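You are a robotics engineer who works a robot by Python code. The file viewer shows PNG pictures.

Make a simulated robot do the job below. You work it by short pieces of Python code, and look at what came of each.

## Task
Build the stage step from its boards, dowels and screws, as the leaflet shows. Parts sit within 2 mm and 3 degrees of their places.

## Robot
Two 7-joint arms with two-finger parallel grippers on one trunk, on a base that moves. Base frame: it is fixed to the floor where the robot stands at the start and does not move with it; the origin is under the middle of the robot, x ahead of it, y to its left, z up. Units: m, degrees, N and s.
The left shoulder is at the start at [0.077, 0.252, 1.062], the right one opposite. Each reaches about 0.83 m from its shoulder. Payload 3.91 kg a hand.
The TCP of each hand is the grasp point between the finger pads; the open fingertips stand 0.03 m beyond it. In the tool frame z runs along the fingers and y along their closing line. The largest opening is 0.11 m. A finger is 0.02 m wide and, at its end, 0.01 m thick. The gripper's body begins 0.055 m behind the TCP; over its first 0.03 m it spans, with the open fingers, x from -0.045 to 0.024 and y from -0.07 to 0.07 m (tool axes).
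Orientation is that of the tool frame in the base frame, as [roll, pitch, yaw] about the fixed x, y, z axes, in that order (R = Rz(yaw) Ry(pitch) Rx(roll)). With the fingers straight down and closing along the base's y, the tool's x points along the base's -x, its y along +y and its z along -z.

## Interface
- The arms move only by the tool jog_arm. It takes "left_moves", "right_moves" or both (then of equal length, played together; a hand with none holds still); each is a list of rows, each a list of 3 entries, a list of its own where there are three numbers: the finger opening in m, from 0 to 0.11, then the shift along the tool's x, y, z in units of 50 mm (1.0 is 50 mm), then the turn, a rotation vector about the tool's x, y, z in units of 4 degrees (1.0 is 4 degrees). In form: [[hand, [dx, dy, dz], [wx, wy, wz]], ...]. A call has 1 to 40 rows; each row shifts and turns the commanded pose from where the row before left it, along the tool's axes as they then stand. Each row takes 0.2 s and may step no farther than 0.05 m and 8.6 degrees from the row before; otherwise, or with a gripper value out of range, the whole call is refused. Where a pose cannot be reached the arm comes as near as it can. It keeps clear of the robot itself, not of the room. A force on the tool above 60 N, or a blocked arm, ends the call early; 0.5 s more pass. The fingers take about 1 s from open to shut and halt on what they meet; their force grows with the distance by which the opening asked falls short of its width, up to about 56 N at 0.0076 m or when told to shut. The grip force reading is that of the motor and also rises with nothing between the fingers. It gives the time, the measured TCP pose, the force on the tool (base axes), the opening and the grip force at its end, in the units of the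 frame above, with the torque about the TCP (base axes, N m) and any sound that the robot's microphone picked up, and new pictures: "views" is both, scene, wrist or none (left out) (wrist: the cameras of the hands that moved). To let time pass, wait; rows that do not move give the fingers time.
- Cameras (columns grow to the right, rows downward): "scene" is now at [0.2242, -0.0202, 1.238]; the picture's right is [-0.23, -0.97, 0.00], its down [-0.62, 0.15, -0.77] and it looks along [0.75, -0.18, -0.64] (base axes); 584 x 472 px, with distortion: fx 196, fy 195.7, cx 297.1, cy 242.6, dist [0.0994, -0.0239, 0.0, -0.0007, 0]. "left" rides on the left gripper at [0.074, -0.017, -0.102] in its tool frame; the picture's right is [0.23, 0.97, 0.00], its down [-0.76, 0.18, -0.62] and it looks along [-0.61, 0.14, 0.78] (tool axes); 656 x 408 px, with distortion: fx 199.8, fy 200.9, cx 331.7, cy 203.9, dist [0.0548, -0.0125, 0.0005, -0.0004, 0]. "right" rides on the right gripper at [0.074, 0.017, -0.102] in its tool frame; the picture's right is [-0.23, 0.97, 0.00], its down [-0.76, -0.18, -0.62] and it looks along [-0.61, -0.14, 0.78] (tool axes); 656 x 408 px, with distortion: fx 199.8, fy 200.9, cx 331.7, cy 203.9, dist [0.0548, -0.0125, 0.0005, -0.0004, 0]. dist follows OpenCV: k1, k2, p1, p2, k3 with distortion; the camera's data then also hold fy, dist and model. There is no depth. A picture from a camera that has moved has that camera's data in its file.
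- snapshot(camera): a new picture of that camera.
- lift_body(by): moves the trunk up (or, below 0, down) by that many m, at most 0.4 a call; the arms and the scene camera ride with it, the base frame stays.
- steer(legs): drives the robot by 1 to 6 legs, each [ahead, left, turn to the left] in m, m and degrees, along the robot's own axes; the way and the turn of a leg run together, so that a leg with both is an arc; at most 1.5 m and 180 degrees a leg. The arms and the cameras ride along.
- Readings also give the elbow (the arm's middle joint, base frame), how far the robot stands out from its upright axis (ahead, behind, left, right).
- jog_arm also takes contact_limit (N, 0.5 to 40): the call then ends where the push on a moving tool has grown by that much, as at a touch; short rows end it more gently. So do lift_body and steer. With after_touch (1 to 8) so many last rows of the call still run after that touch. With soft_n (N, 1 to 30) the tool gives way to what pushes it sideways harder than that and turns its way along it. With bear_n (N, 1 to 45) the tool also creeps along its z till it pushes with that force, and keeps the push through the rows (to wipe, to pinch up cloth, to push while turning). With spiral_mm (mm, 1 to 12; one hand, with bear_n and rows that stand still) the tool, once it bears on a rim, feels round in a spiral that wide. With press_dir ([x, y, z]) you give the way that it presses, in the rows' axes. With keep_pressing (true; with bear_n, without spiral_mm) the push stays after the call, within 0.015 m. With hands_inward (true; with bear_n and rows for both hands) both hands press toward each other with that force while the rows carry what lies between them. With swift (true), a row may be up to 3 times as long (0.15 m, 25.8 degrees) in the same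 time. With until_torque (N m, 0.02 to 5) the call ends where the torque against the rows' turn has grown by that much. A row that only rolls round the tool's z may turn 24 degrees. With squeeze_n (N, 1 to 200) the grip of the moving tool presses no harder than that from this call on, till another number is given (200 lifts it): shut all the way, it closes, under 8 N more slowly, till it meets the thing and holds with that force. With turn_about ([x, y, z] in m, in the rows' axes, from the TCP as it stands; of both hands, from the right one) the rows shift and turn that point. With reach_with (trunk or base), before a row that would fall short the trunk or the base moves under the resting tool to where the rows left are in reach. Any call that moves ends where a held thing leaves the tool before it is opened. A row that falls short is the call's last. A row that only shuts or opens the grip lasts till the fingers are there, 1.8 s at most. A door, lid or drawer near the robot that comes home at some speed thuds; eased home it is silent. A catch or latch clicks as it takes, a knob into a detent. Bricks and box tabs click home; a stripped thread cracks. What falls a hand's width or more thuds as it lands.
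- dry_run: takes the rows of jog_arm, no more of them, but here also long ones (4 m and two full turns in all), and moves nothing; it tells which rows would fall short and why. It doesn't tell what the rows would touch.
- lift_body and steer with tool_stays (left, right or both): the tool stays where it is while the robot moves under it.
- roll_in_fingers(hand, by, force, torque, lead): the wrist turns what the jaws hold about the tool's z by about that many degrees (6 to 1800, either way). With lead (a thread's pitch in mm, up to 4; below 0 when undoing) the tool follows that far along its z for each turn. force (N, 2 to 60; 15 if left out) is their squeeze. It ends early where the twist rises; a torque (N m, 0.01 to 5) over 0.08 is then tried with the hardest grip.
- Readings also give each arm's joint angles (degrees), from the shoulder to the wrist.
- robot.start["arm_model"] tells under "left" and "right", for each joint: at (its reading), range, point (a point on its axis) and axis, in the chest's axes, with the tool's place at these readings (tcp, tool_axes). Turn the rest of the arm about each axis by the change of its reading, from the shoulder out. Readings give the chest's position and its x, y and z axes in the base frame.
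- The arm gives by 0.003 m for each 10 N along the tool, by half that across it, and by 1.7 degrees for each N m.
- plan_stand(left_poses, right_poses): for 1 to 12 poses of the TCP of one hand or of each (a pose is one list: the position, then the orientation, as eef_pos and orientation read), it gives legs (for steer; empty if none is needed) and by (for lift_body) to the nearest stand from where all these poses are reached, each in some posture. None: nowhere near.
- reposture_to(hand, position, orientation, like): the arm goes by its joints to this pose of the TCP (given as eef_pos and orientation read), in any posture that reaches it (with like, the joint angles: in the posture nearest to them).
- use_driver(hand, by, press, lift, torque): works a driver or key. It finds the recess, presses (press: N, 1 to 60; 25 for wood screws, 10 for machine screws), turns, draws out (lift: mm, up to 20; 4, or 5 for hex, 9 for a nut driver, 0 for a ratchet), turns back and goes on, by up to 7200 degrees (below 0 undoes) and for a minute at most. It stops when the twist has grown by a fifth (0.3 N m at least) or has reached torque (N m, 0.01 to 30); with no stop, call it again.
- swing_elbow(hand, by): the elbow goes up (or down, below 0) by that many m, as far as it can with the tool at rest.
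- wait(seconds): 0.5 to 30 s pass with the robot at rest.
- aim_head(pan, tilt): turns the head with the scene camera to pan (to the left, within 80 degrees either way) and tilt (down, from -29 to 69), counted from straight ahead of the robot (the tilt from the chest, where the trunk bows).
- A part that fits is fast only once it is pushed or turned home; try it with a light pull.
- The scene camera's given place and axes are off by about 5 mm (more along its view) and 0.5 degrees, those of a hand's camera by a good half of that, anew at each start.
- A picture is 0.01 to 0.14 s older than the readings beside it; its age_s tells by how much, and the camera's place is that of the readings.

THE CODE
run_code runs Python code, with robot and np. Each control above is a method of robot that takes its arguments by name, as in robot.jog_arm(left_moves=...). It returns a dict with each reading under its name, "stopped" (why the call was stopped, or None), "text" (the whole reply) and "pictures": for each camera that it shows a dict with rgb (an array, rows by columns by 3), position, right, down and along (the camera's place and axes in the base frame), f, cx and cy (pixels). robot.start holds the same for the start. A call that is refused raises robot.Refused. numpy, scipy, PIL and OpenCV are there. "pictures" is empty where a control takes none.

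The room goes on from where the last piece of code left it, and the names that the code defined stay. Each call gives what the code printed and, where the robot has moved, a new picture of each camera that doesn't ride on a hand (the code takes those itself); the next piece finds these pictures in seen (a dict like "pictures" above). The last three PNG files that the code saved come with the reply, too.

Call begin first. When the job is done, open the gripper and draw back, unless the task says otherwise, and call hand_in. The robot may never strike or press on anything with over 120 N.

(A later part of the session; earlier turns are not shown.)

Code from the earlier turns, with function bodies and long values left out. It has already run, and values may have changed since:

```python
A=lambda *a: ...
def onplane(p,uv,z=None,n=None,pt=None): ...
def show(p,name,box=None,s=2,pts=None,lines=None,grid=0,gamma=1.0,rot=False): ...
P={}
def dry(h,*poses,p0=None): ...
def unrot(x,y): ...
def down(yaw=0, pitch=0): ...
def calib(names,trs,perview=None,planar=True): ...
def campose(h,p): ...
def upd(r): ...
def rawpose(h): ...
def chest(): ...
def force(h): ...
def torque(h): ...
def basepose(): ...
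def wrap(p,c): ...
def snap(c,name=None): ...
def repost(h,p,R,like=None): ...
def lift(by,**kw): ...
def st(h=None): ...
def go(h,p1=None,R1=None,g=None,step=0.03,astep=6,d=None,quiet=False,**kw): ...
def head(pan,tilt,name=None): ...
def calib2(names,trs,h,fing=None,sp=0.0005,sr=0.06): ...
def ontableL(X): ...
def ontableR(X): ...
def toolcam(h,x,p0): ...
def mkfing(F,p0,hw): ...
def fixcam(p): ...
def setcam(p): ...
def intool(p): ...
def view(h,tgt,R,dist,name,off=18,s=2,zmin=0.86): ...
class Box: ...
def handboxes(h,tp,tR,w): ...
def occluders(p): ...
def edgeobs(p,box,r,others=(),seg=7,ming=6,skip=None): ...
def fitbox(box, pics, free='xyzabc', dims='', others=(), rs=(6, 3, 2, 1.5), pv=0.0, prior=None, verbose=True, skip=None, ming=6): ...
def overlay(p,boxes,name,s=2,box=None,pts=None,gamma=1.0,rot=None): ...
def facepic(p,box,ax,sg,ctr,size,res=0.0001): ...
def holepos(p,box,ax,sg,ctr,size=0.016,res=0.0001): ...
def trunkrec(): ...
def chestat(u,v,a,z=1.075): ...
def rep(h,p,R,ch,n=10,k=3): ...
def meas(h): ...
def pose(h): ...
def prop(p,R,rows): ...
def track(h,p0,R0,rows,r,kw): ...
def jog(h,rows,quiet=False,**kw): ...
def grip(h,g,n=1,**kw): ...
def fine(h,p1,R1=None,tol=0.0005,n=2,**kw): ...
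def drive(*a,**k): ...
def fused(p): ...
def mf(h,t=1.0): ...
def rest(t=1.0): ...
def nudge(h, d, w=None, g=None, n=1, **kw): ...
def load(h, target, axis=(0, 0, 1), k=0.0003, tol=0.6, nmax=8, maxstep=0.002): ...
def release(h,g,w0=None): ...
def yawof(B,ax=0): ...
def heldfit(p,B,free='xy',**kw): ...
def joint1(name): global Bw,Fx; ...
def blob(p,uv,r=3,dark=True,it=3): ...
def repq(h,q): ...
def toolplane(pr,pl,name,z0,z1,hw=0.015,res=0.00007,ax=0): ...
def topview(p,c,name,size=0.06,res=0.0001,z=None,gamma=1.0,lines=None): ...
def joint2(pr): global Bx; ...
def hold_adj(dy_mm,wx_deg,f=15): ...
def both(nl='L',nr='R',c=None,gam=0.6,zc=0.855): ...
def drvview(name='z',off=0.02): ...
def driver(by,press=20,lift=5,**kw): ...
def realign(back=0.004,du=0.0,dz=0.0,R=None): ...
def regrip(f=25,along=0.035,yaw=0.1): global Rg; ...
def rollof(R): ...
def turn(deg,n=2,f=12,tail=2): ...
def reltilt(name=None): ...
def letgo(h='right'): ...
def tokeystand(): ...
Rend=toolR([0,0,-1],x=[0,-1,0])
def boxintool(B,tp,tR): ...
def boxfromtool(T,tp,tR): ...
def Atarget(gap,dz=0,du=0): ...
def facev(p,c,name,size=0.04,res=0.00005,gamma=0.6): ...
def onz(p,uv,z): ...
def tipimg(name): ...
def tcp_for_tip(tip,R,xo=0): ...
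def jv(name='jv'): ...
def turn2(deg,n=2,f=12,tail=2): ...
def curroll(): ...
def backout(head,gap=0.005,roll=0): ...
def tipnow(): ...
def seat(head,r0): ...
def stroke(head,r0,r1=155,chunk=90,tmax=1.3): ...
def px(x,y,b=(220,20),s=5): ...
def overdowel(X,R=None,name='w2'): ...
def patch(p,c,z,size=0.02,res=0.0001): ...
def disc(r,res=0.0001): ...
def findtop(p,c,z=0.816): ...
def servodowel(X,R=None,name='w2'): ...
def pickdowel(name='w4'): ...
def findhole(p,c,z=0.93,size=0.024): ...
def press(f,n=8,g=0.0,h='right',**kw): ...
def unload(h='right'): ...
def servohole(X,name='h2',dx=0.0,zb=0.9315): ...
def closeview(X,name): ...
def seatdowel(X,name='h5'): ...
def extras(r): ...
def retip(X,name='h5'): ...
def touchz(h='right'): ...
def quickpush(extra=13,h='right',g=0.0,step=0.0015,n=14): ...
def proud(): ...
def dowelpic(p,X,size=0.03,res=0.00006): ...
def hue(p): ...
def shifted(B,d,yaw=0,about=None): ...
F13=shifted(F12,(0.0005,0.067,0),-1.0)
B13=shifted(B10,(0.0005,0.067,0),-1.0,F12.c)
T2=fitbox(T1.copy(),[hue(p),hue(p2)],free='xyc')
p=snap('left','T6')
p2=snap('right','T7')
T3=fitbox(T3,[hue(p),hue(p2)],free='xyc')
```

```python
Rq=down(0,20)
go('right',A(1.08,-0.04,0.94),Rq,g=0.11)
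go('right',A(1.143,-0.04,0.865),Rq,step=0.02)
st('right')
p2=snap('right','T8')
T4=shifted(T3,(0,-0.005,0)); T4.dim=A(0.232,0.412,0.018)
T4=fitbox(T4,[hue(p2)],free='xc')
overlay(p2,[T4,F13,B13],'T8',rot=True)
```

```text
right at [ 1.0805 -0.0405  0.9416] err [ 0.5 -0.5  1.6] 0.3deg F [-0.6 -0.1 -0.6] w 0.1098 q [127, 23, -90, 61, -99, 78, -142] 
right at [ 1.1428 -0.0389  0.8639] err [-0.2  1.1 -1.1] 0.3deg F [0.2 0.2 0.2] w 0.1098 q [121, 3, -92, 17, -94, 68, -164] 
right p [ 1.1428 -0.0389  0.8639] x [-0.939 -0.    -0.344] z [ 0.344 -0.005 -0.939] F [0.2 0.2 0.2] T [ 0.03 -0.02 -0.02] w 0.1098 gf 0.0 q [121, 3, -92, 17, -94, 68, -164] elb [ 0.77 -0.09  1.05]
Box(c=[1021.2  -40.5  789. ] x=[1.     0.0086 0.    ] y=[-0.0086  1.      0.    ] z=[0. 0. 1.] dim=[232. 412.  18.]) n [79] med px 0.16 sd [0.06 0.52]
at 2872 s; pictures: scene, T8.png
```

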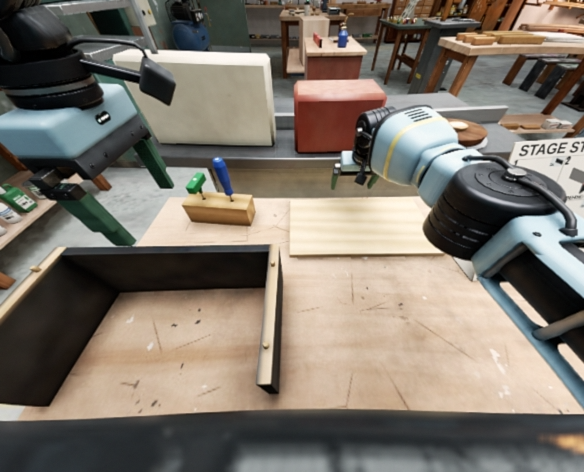

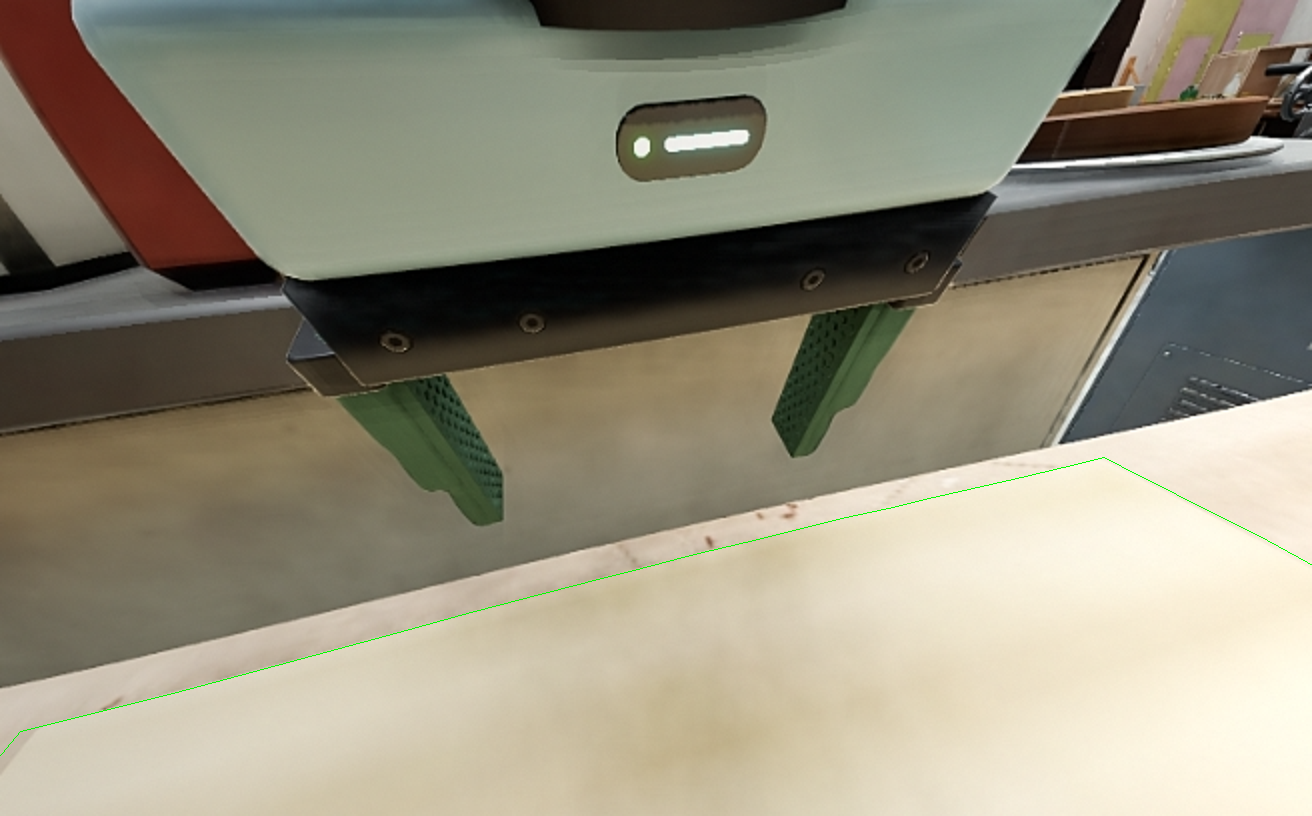

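```python
Rq=down(0,24)
go('right',A(1.148,-0.041,0.84),Rq,step=0.01,contact_limit=5)
go('right',A(1.148,-0.041,0.8155),Rq,step=0.004,contact_limit=5); st('right')
if abs(pose('right')[0][2]-0.8155)<0.003:
    go('right',A(1.10,-0.041,0.8155),Rq,step=0.004,contact_limit=12)
    go('right',A(1.04,-0.041,0.816),down(0,15),step=0.004,contact_limit=12)
p=snap('left','T9'); p2=snap('right','T10')
tp,tR=pose('right')
T5=T4.copy(); T5.c=A(tp[0]-0.006-0.116,-0.042,0.789)
T5=fitbox(T5,[hue(p),hue(p2)],free='xyc')
overlay(p,[T5,F13,B13],'T9',rot=True); overlay(p2,[T5,F13,B13],'T10',rot=True)
```

```text
right at [ 1.1487 -0.0402  0.8396] err [ 0.7  0.8 -0.4] 0.2deg F [ 0.6  0.6 -0.2] w 0.1098 q [118, 6, -93, 24, -96, 62, -160] 
right at [ 1.1479 -0.0409  0.8162] err [-0.1  0.1  0.7] 0.1deg F [-0.   0.4  0.7] w 0.1098 q [116, 6, -94, 24, -97, 60, -159] 
right p [ 1.1479 -0.0409  0.8162] x [-0.914 -0.    -0.405] z [ 0.405  0.002 -0.914] F [-0.   0.4  0.7] T [ 0.   -0.01 -0.02] w 0.1098 gf 0.0 q [116, 6, -94, 24, -97, 60, -159] elb [ 0.77 -0.11  1.03]
  jog right stopped: stopped in row 7 (right hand): the force on the tool changed by as much as was asked; the commanded pose now lies on the row's line, as far along as the tool got 
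right at [ 1.1277 -0.0405  0.8188] err [27.7  0.5  3.3] 0.5deg F [ 0.1 -0.5 -0.2] w 0.1098 q [118, 15, -96, 43, -101, 61, -148] 
  jog right stopped: stopped in row 7 (right hand): the force on the tool changed by as much as was asked; the commanded pose now lies on the row's line, as far along as the tool got 
right at [ 1.1106 -0.0408  0.8218] err [70.6  0.2  5.8] 8.3deg F [-0.2 -1.3  0. ] w 0.1098 q [119, 19, -97, 51, -102, 63, -143] 
Box(c=[987.4 -34.2 789. ] x=[ 1.     -0.0025  0.    ] y=[0.0025 1.     0.    ] z=[0. 0. 1.] dim=[232. 412.  18.]) n [0, 91] med px 0.15 sd [0.07 0.28 0.6 ]
at 2879 s; pictures: scene, T9.png, T10.png
```

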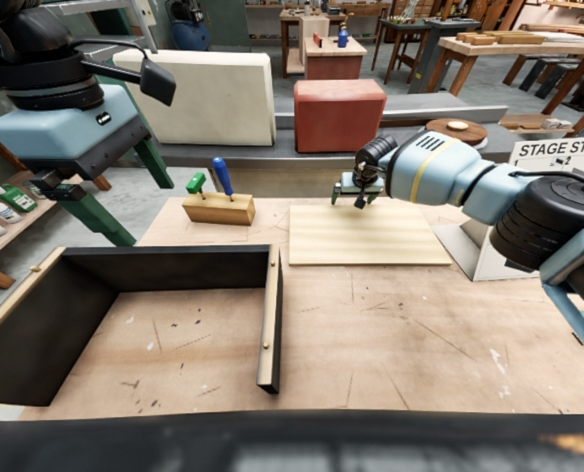

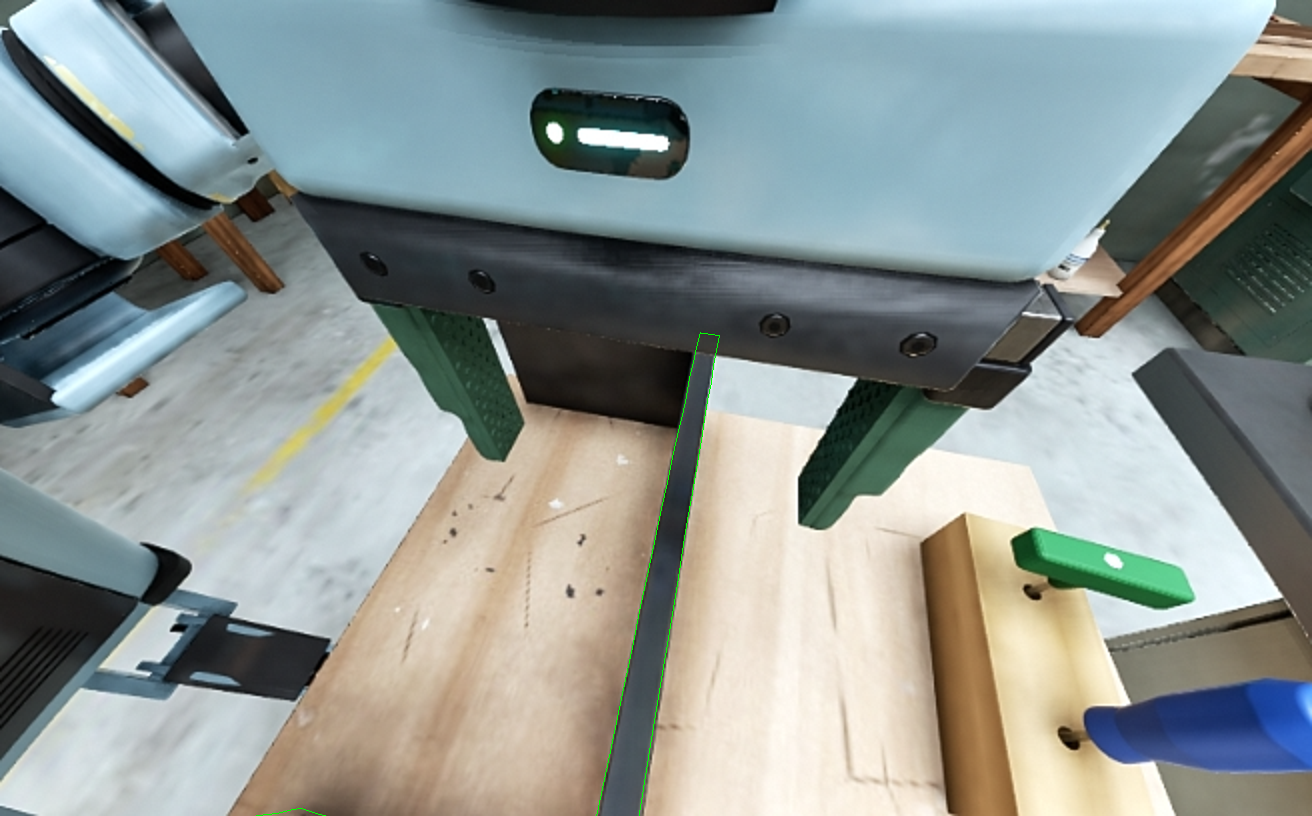

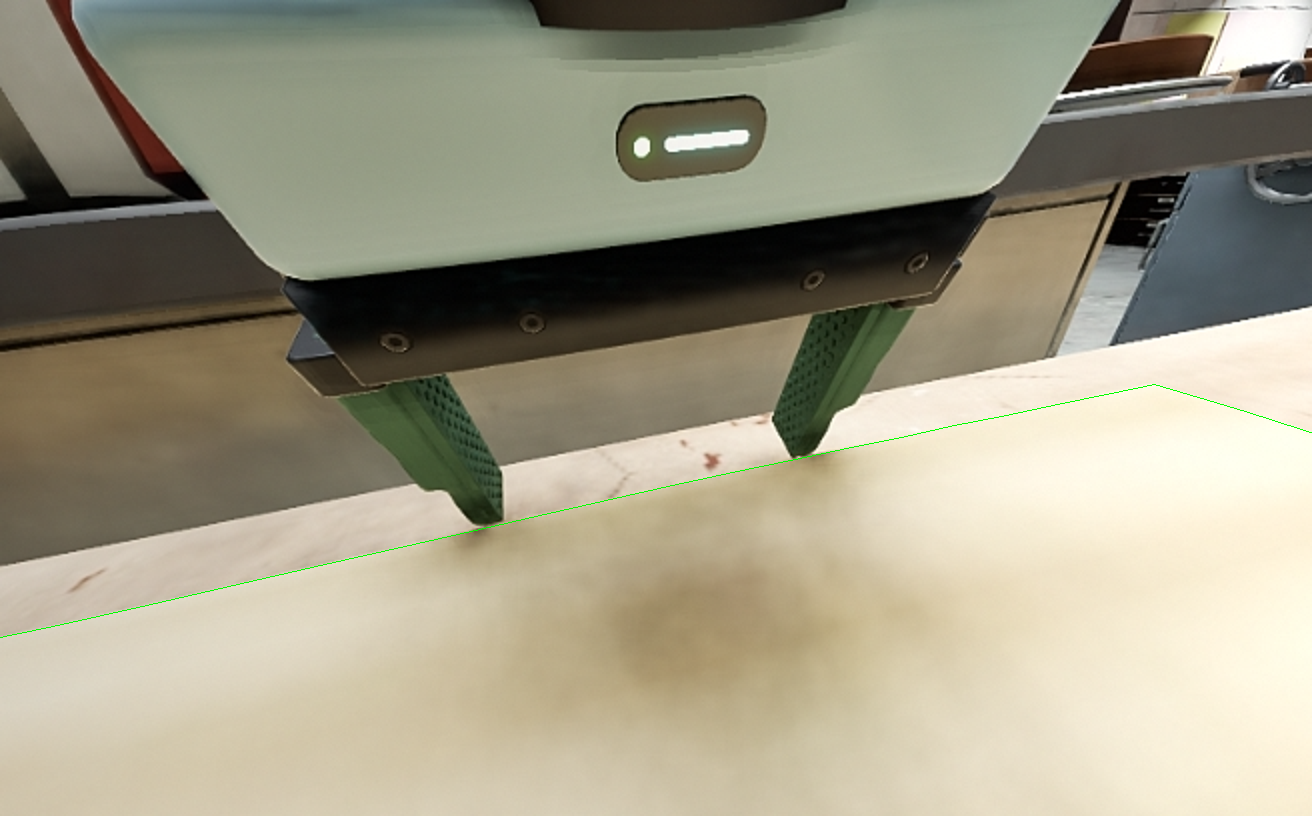

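```python
go('right',A(1.115,-0.039,0.8175),down(0,13),step=0.003,astep=2,contact_limit=6)
go('right',A(1.07,-0.039,0.8165),down(0,7),step=0.004,astep=1,contact_limit=16); print(force('right'))
go('right',A(1.02,-0.039,0.8165),down(0,2),step=0.004,astep=1,contact_limit=16); print(force('right'))
p2=snap('right','T10'); ps=snap('scene','sc')
tp,tR=pose('right')
T5=T4.copy(); T5.c=A(tp[0]-0.009-0.116,-0.04,0.789)
T5=fitbox(T5,[hue(p2)],free='xyc')
overlay(p2,[T5,F13,B13],'T10',rot=True); overlay(ps,[T5,F13,B13],'sc')
```

```text
right at [ 1.1146 -0.0396  0.8173] err [-0.4 -0.6 -0.2] 0.2deg F [ 0.1 -0.6  0. ] w 0.1098 q [117, 6, -93, 24, -93, 72, -161] 
right at [ 1.072  -0.0399  0.8194] err [ 2.  -0.9  2.9] 0.7deg F [5.8 0.  2.8] w 0.1098 q [119, 16, -94, 46, -93, 77, -149] 
[5.824  0.0259 2.8   ]
right at [ 1.0189 -0.0386  0.8156] err [-1.1  0.4 -0.9] 0.3deg F [ 4.8 -0.3  1.4] w 0.1098 q [119, 24, -94, 62, -91, 82, -141] 
[ 4.7677 -0.281   1.4   ]
Box(c=[890.3 -33.8 789. ] x=[1.     0.0001 0.    ] y=[-0.0001  1.      0.    ] z=[0. 0. 1.] dim=[232. 412.  18.]) n [93] med px 0.17 sd [0.05 0.25 0.47]
at 2887 s; pictures: scene, T10.png, sc.png
```

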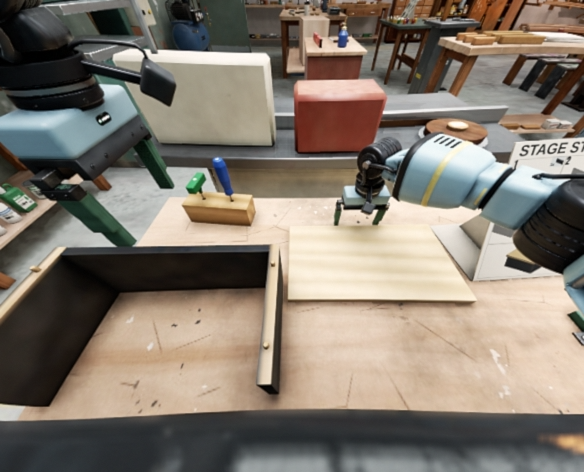

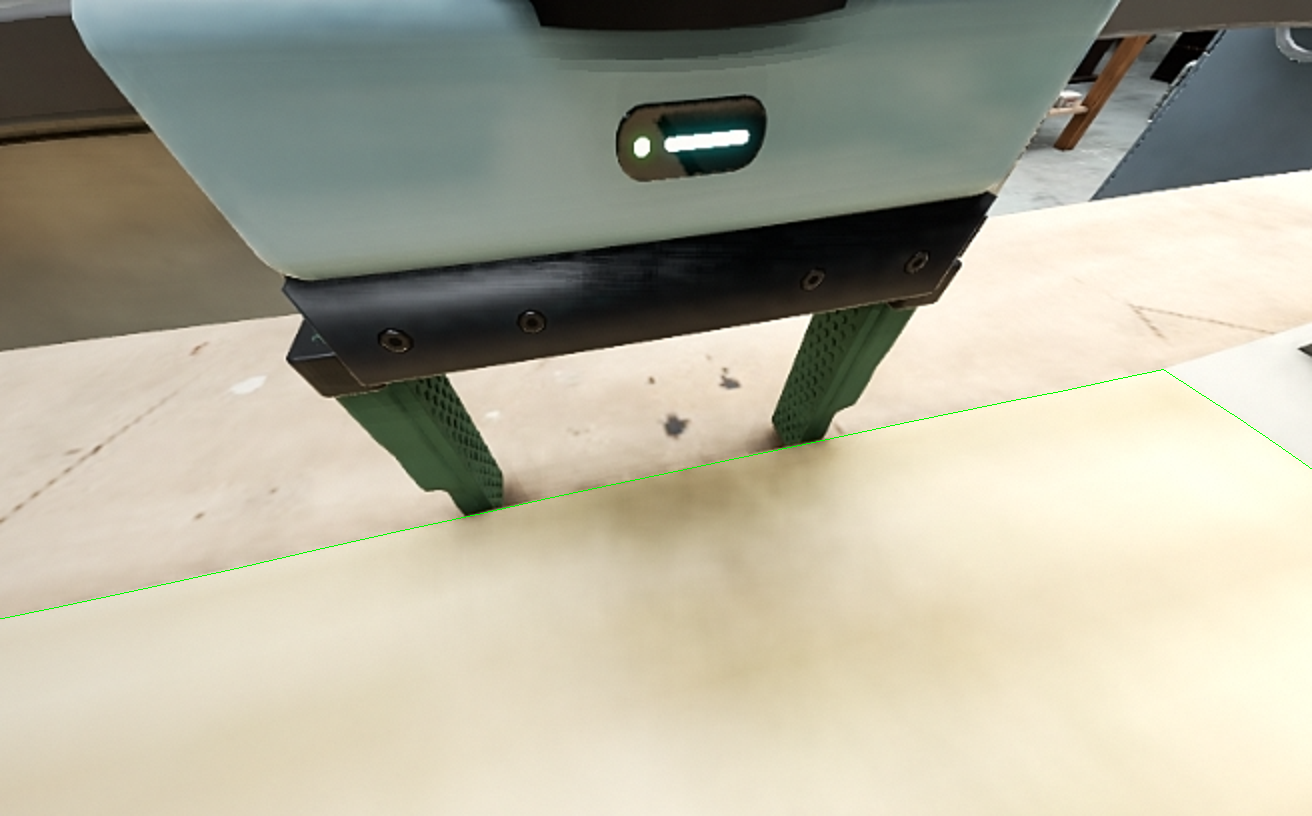

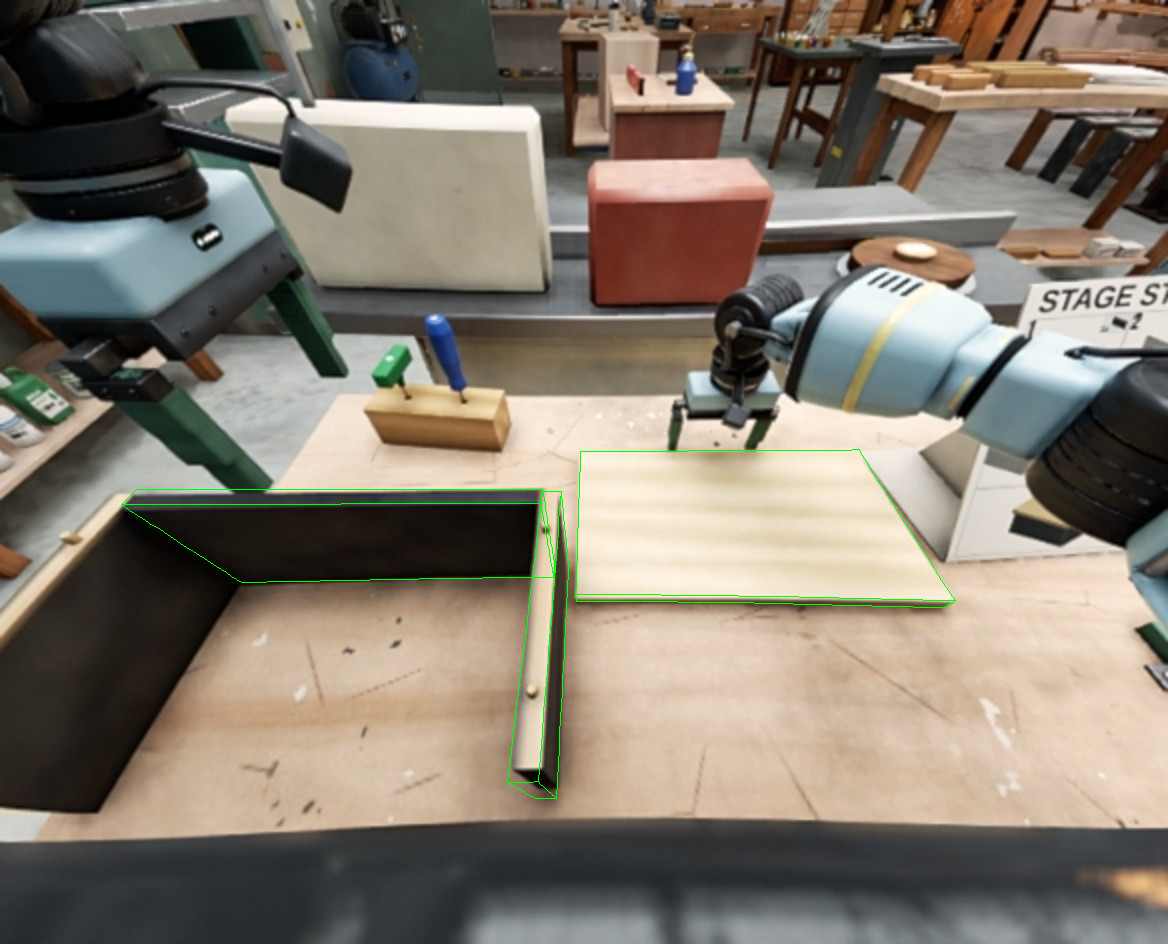

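```python
go('right',A(0.93,-0.042,0.8165),down(0,0),step=0.004,astep=1,contact_limit=14); print(force('right'))
go('right',A(0.83,-0.055,0.8165),down(0,0),step=0.004,astep=1,contact_limit=14); print(force('right'))
p2=snap('right','T10'); ps=snap('scene','sc')
tp,tR=pose('right')
T5=T4.copy(); T5.c=A(tp[0]-0.012-0.116,-0.05,0.789)
T5=fitbox(T5,[hue(p2),hue(ps)],free='xyc')
overlay(p2,[T5,F13,B13],'T10',rot=True); overlay(ps,[T5,F13,B13],'sc')
```

```text
right at [ 0.9298 -0.0414  0.817 ] err [-0.2  0.6  0.5] 0.4deg F [4.3 0.3 0.5] w 0.1098 q [119, 36, -95, 90, -92, 83, -126] 
[4.2843 0.3075 0.5   ]
  jog right stopped: stopped in row 12 (right hand): the force on the tool changed by as much as was asked; the commanded pose now lies on the row's line, as far along as the tool got 
right at [ 0.89   -0.0449  0.8178] err [60.  10.1  1.3] 0.5deg F [0.4 0.6 0.6] w 0.1098 q [120, 40, -96, 100, -93, 82, -120] 
[0.4367 0.6475 0.6   ]
Box(c=[758.7 -35.8 789. ] x=[ 1.     -0.0003  0.    ] y=[0.0003 1.     0.    ] z=[0. 0. 1.] dim=[232. 412.  18.]) n [91, 51] med px 0.19 sd [0.05 0.23 0.43]
at 2895 s; pictures: scene, T10.png, sc.png
```

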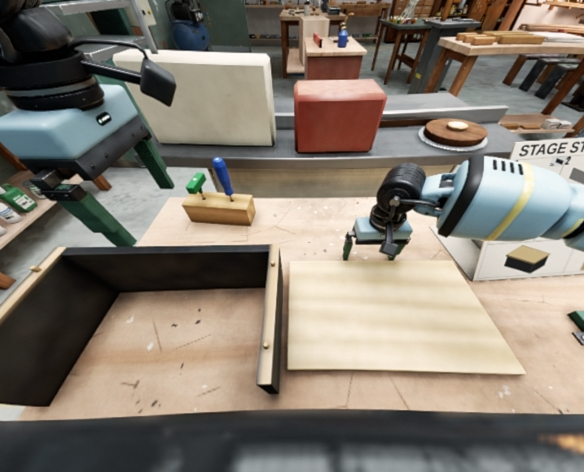

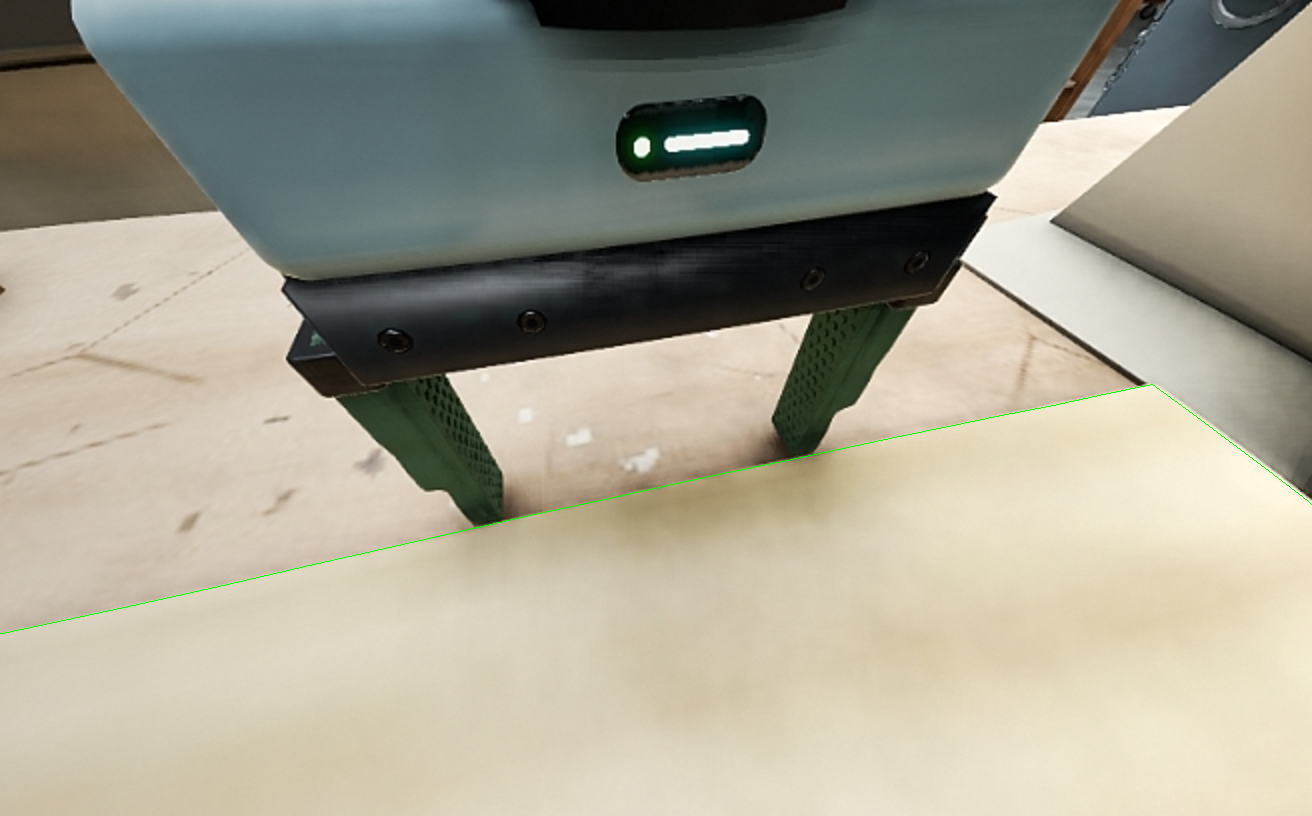

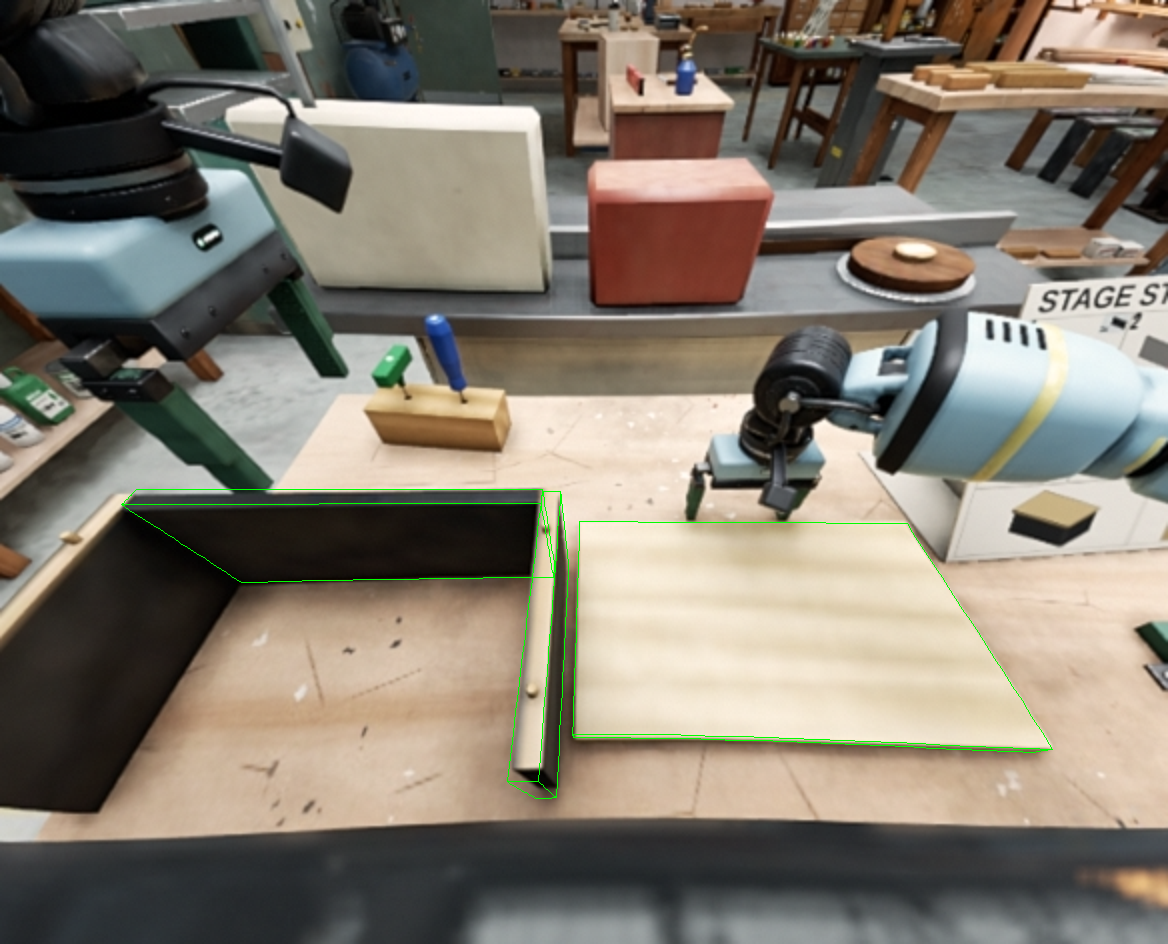

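```python
nudge('right',A(0.008,0,0.0),n=2)
go('right',A(0.90,-0.045,0.90),down(0,0),step=0.02)
drive(0.16,0.15,0)
print(basepose())
go('right',A(0.80,-0.04,0.93),down(0,0))
p2=snap('right','T10'); ps=snap('scene','sc')
T6=fitbox(T5.copy(),[hue(p2),hue(ps)],free='xyc')
overlay(p2,[T6,F13,B13],'T10',rot=True); overlay(ps,[T6,F13,B13],'sc')
```

```text
right at [ 0.8994 -0.0455  0.8995] err [-0.6 -0.5 -0.5] 0.2deg F [ 0.5 -0.5  0.6] w 0.1098 q [127, 40, -92, 98, -86, 91, -122] 
drive None [ 0.1699  0.1492 -0.1   ] {'stops so far': '1, the hardest at 113 N'}
[ 0.1699  0.1492 -0.1   ]
right at [ 0.7991 -0.0406  0.9289] err [-0.9 -0.6 -1.1] 0.3deg F [-0.3  0.8  0.7] w 0.1098 q [128, 26, -90, 68, -86, 95, -138] 
Box(c=[756.1 -42.3 789. ] x=[ 1.     -0.0031  0.    ] y=[0.0031 1.     0.    ] z=[0. 0. 1.] dim=[232. 412.  18.]) n [60, 33] med px 0.19 sd [0.21 0.12 1.53]
at 2900 s; pictures: scene, T10.png, sc.png
```

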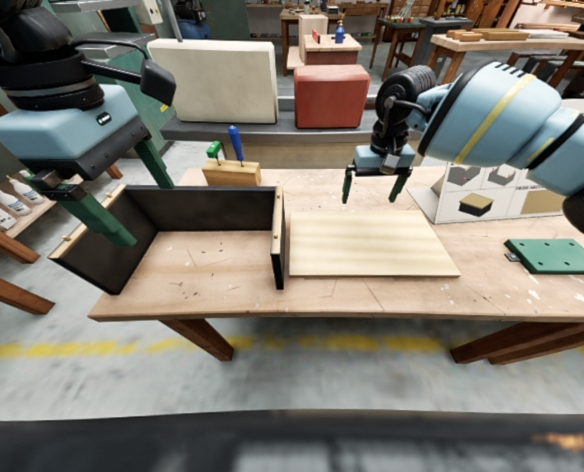

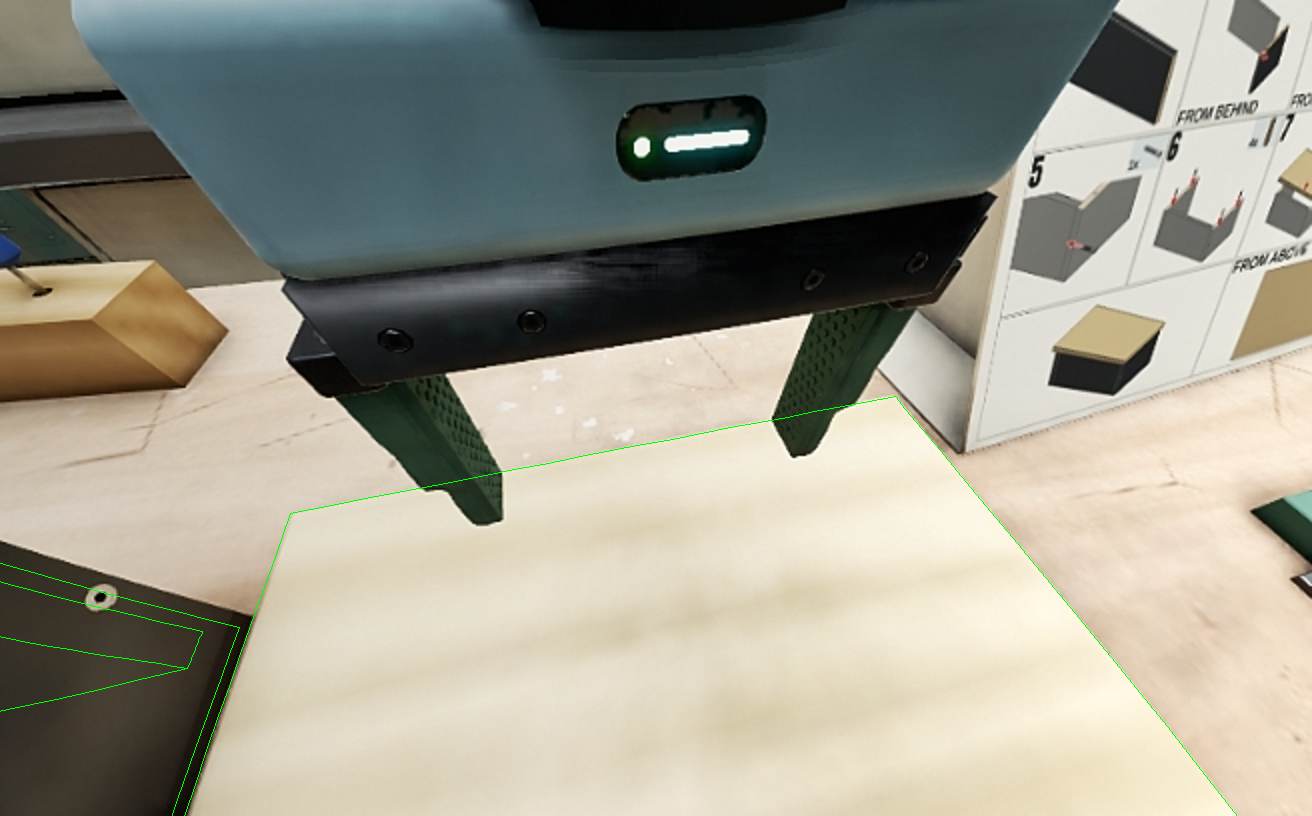

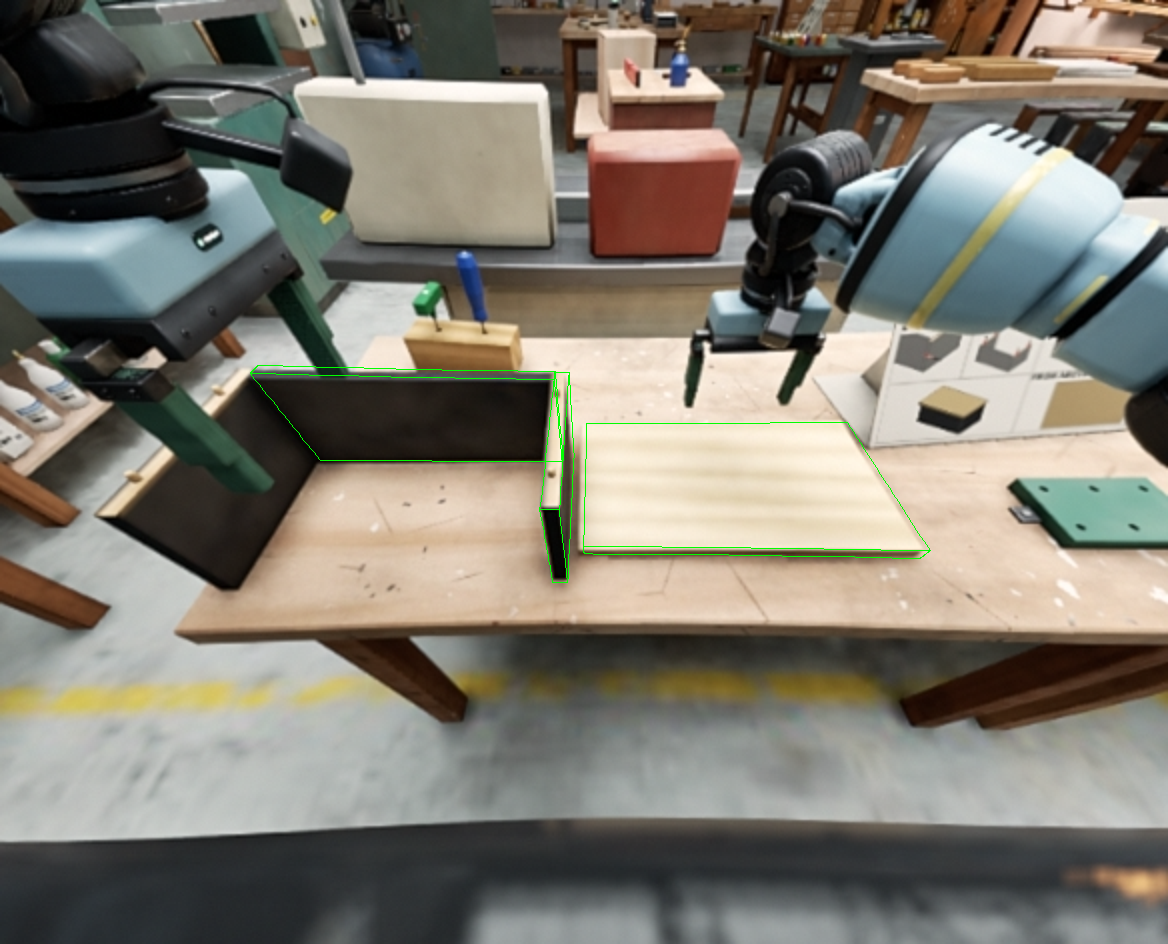

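```python
for uv in [(350,311),(200,313.5),(500,312.5)]: print(onplane(ps,uv,z=0.78))
go('right',A(0.893,-0.043,0.88),down(0,0),step=0.02)
go('right',A(0.893,-0.043,0.8165),down(0,0),step=0.006,contact_limit=5)
for k in range(4):
    if pose('right')[0][0]<0.757: break
    go('right',A(0.753,-0.045,0.8165),down(0,0),step=0.003,contact_limit=16)
p2=snap('right','T10'); ps=snap('scene','sc')
tp,tR=pose('right')
T7=T6.copy(); T7.c=A(tp[0]-0.012-0.116,-0.043,0.789)
T7=fitbox(T7,[hue(p2),hue(ps)],free='xyc')
overlay(p2,[T7,F13,B13],'T10',rot=True); overlay(ps,[T7,F13,B13],'sc')
```

```text
[0.5538 0.0309 0.78  ]
[0.5505 0.3651 0.78  ]
[ 0.5592 -0.2862  0.78  ]
right at [ 0.8813 -0.0437  0.8865] err [-11.7  -0.7   6.5] 0.3deg F [0.4 0.8 0. ] w 0.1098 q [124, 2, -91, 15, -89, 91, -167] {'right hand out of reach, approached as far as the arm can': 'row 6 (row 6: the arm is stretched; short by 0.013 m and 0.0 degrees)'}
right at [ 0.8832 -0.0437  0.8755] err [-9.8 -0.7 59. ] 0.5deg F [ 0.6  0.7 -0.3] w 0.1098 q [123, 0, -90, 10, -90, 90, -169] {'right hand out of reach, approached as far as the arm can': 'row 3 (row 3: the arm is stretched; short by 0.007 m and 0.0 degrees)'}
  jog right stopped: stopped in row 6 (right hand): the force on the tool changed by as much as was asked; the commanded pose now lies on the row's line, as far along as the tool got 
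right at [ 0.7662 -0.0438  0.8269] err [13.2  1.2 10.4] 0.6deg F [-0.  -0.6 -0.1] w 0.1098 q [113, 32, -84, 80, -98, 90, -132] 
  jog right stopped: stopped in row 5 (right hand): the force on the tool changed by as much as was asked; the commanded pose now lies on the row's line, as far along as the tool got 
right at [ 0.763  -0.0454  0.8276] err [10.  -0.4 11.1] 0.5deg F [0.4 0.8 2.3] w 0.1098 q [113, 33, -84, 81, -98, 90, -132] 
  jog right stopped: stopped in row 4 (right hand): the force on the tool changed by as much as was asked; the commanded pose now lies on the row's line, as far along as the tool got 
right at [ 0.7615 -0.0442  0.8278] err [ 8.5  0.8 11.3] 0.6deg F [-1.1 -0.5  0.7] w 0.1098 q [113, 33, -84, 82, -98, 90, -131] 
  jog right stopped: stopped in row 5 (right hand): the force on the tool changed by as much as was asked; the commanded pose now lies on the row's line, as far along as the tool got 
right at [ 0.7602 -0.0444  0.8284] err [ 7.2  0.6 11.9] 0.4deg F [0.6 1.  2.6] w 0.1098 q [113, 33, -84, 82, -98, 90, -131] 
Box(c=[635.8 -38.7 789. ] x=[ 1.     -0.0058  0.    ] y=[0.0058 1.     0.    ] z=[0. 0. 1.] dim=[232. 412.  18.]) n [45, 41] med px 0.53 sd [0.34 0.27 2.71]
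at 2918 s; pictures: scene, T10.png, sc.png
```

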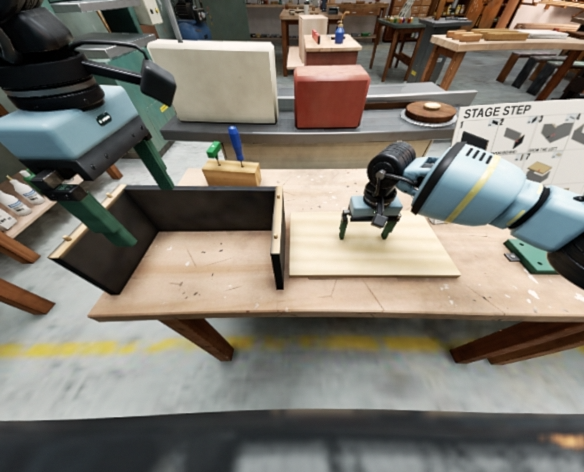

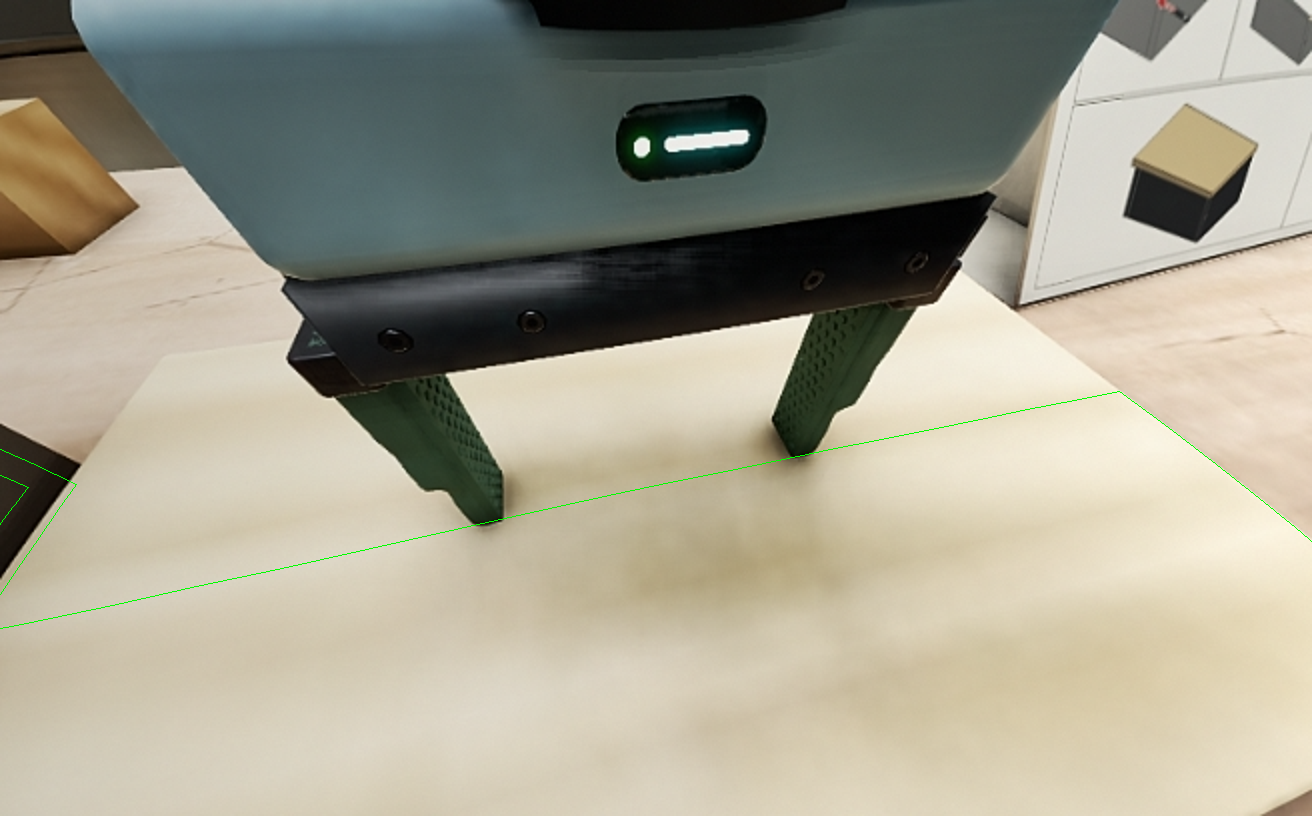

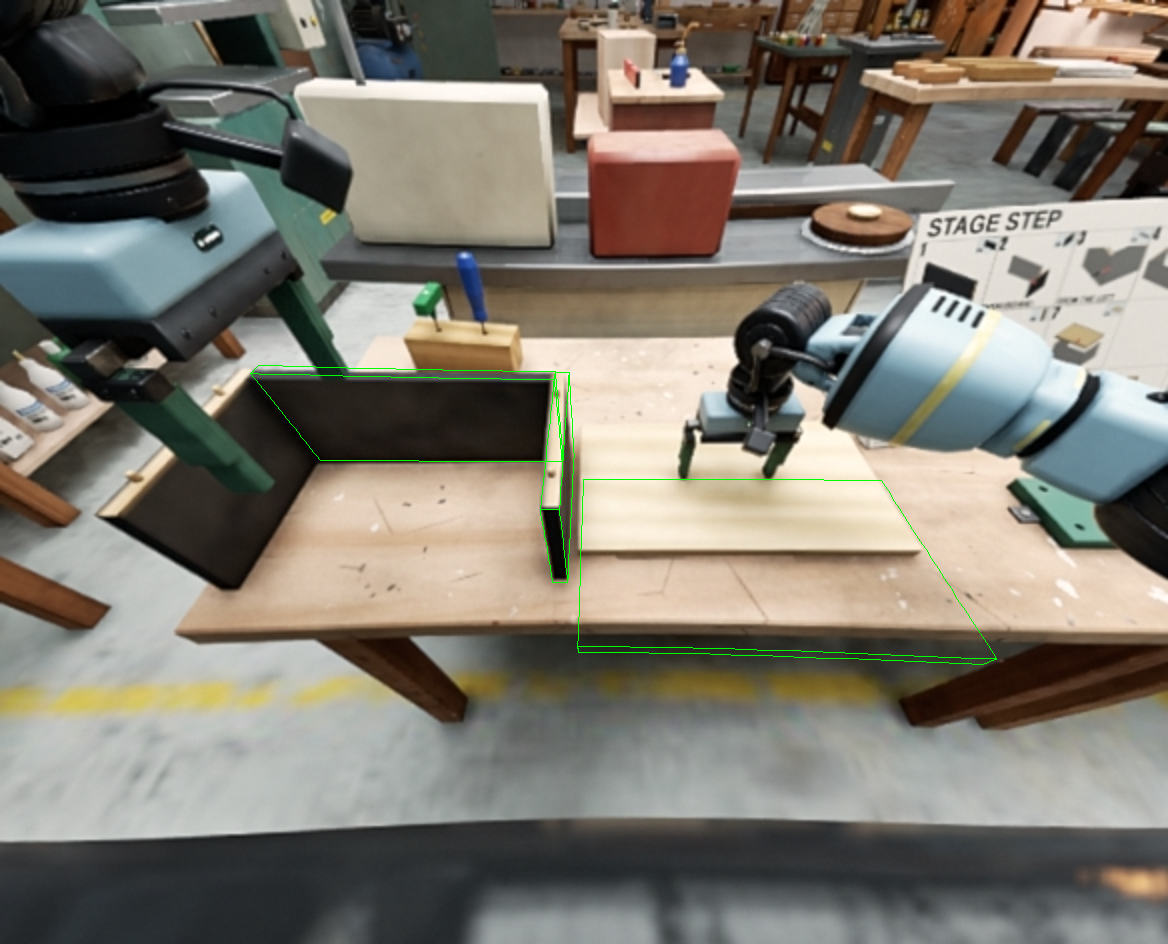

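```python
go('right',A(0.77,-0.043,0.90),down(0,0),step=0.02)
drive(0.26,0.15,0)
go('right',A(0.84,-0.043,0.90),down(0,0),step=0.02)
p2=snap('right','T10'); ps=snap('scene','sc')
T7=fitbox(T6.copy(),[hue(p2),hue(ps)],free='xyc')
fe=T7.c[0]+0.116
dry('right',(A(fe+0.02,T7.c[1],0.88),down(0,0)),(A(fe+0.02,T7.c[1],0.8165),down(0,0)),(A(0.72,T7.c[1],0.8165),down(0,0)))
overlay(p2,[T7,F13,B13],'T10',rot=True)
```

```text
right at [ 0.7716 -0.0436  0.8998] err [ 1.6 -0.6 -0.2] 0.1deg F [ 0.2  0.2 -0.9] w 0.1098 q [120, 31, -81, 78, -94, 97, -133] 
drive None [0.2619 0.1508 0.1   ] {'stops so far': '1, the hardest at 113 N'}
right at [ 0.8394 -0.0438  0.8995] err [-0.6 -0.8 -0.5] 0.4deg F [ 0.5 -0.1  0.3] w 0.1098 q [119, 34, -80, 87, -94, 97, -128] 
Box(c=[757.8 -40.9 789. ] x=[ 1.     -0.0015  0.    ] y=[0.0015 1.     0.    ] z=[0. 0. 1.] dim=[232. 412.  18.]) n [85, 44] med px 0.19 sd [0.11 0.1  0.83] 
6 every row is in reach
at 2921 s; pictures: scene, T10.png
```

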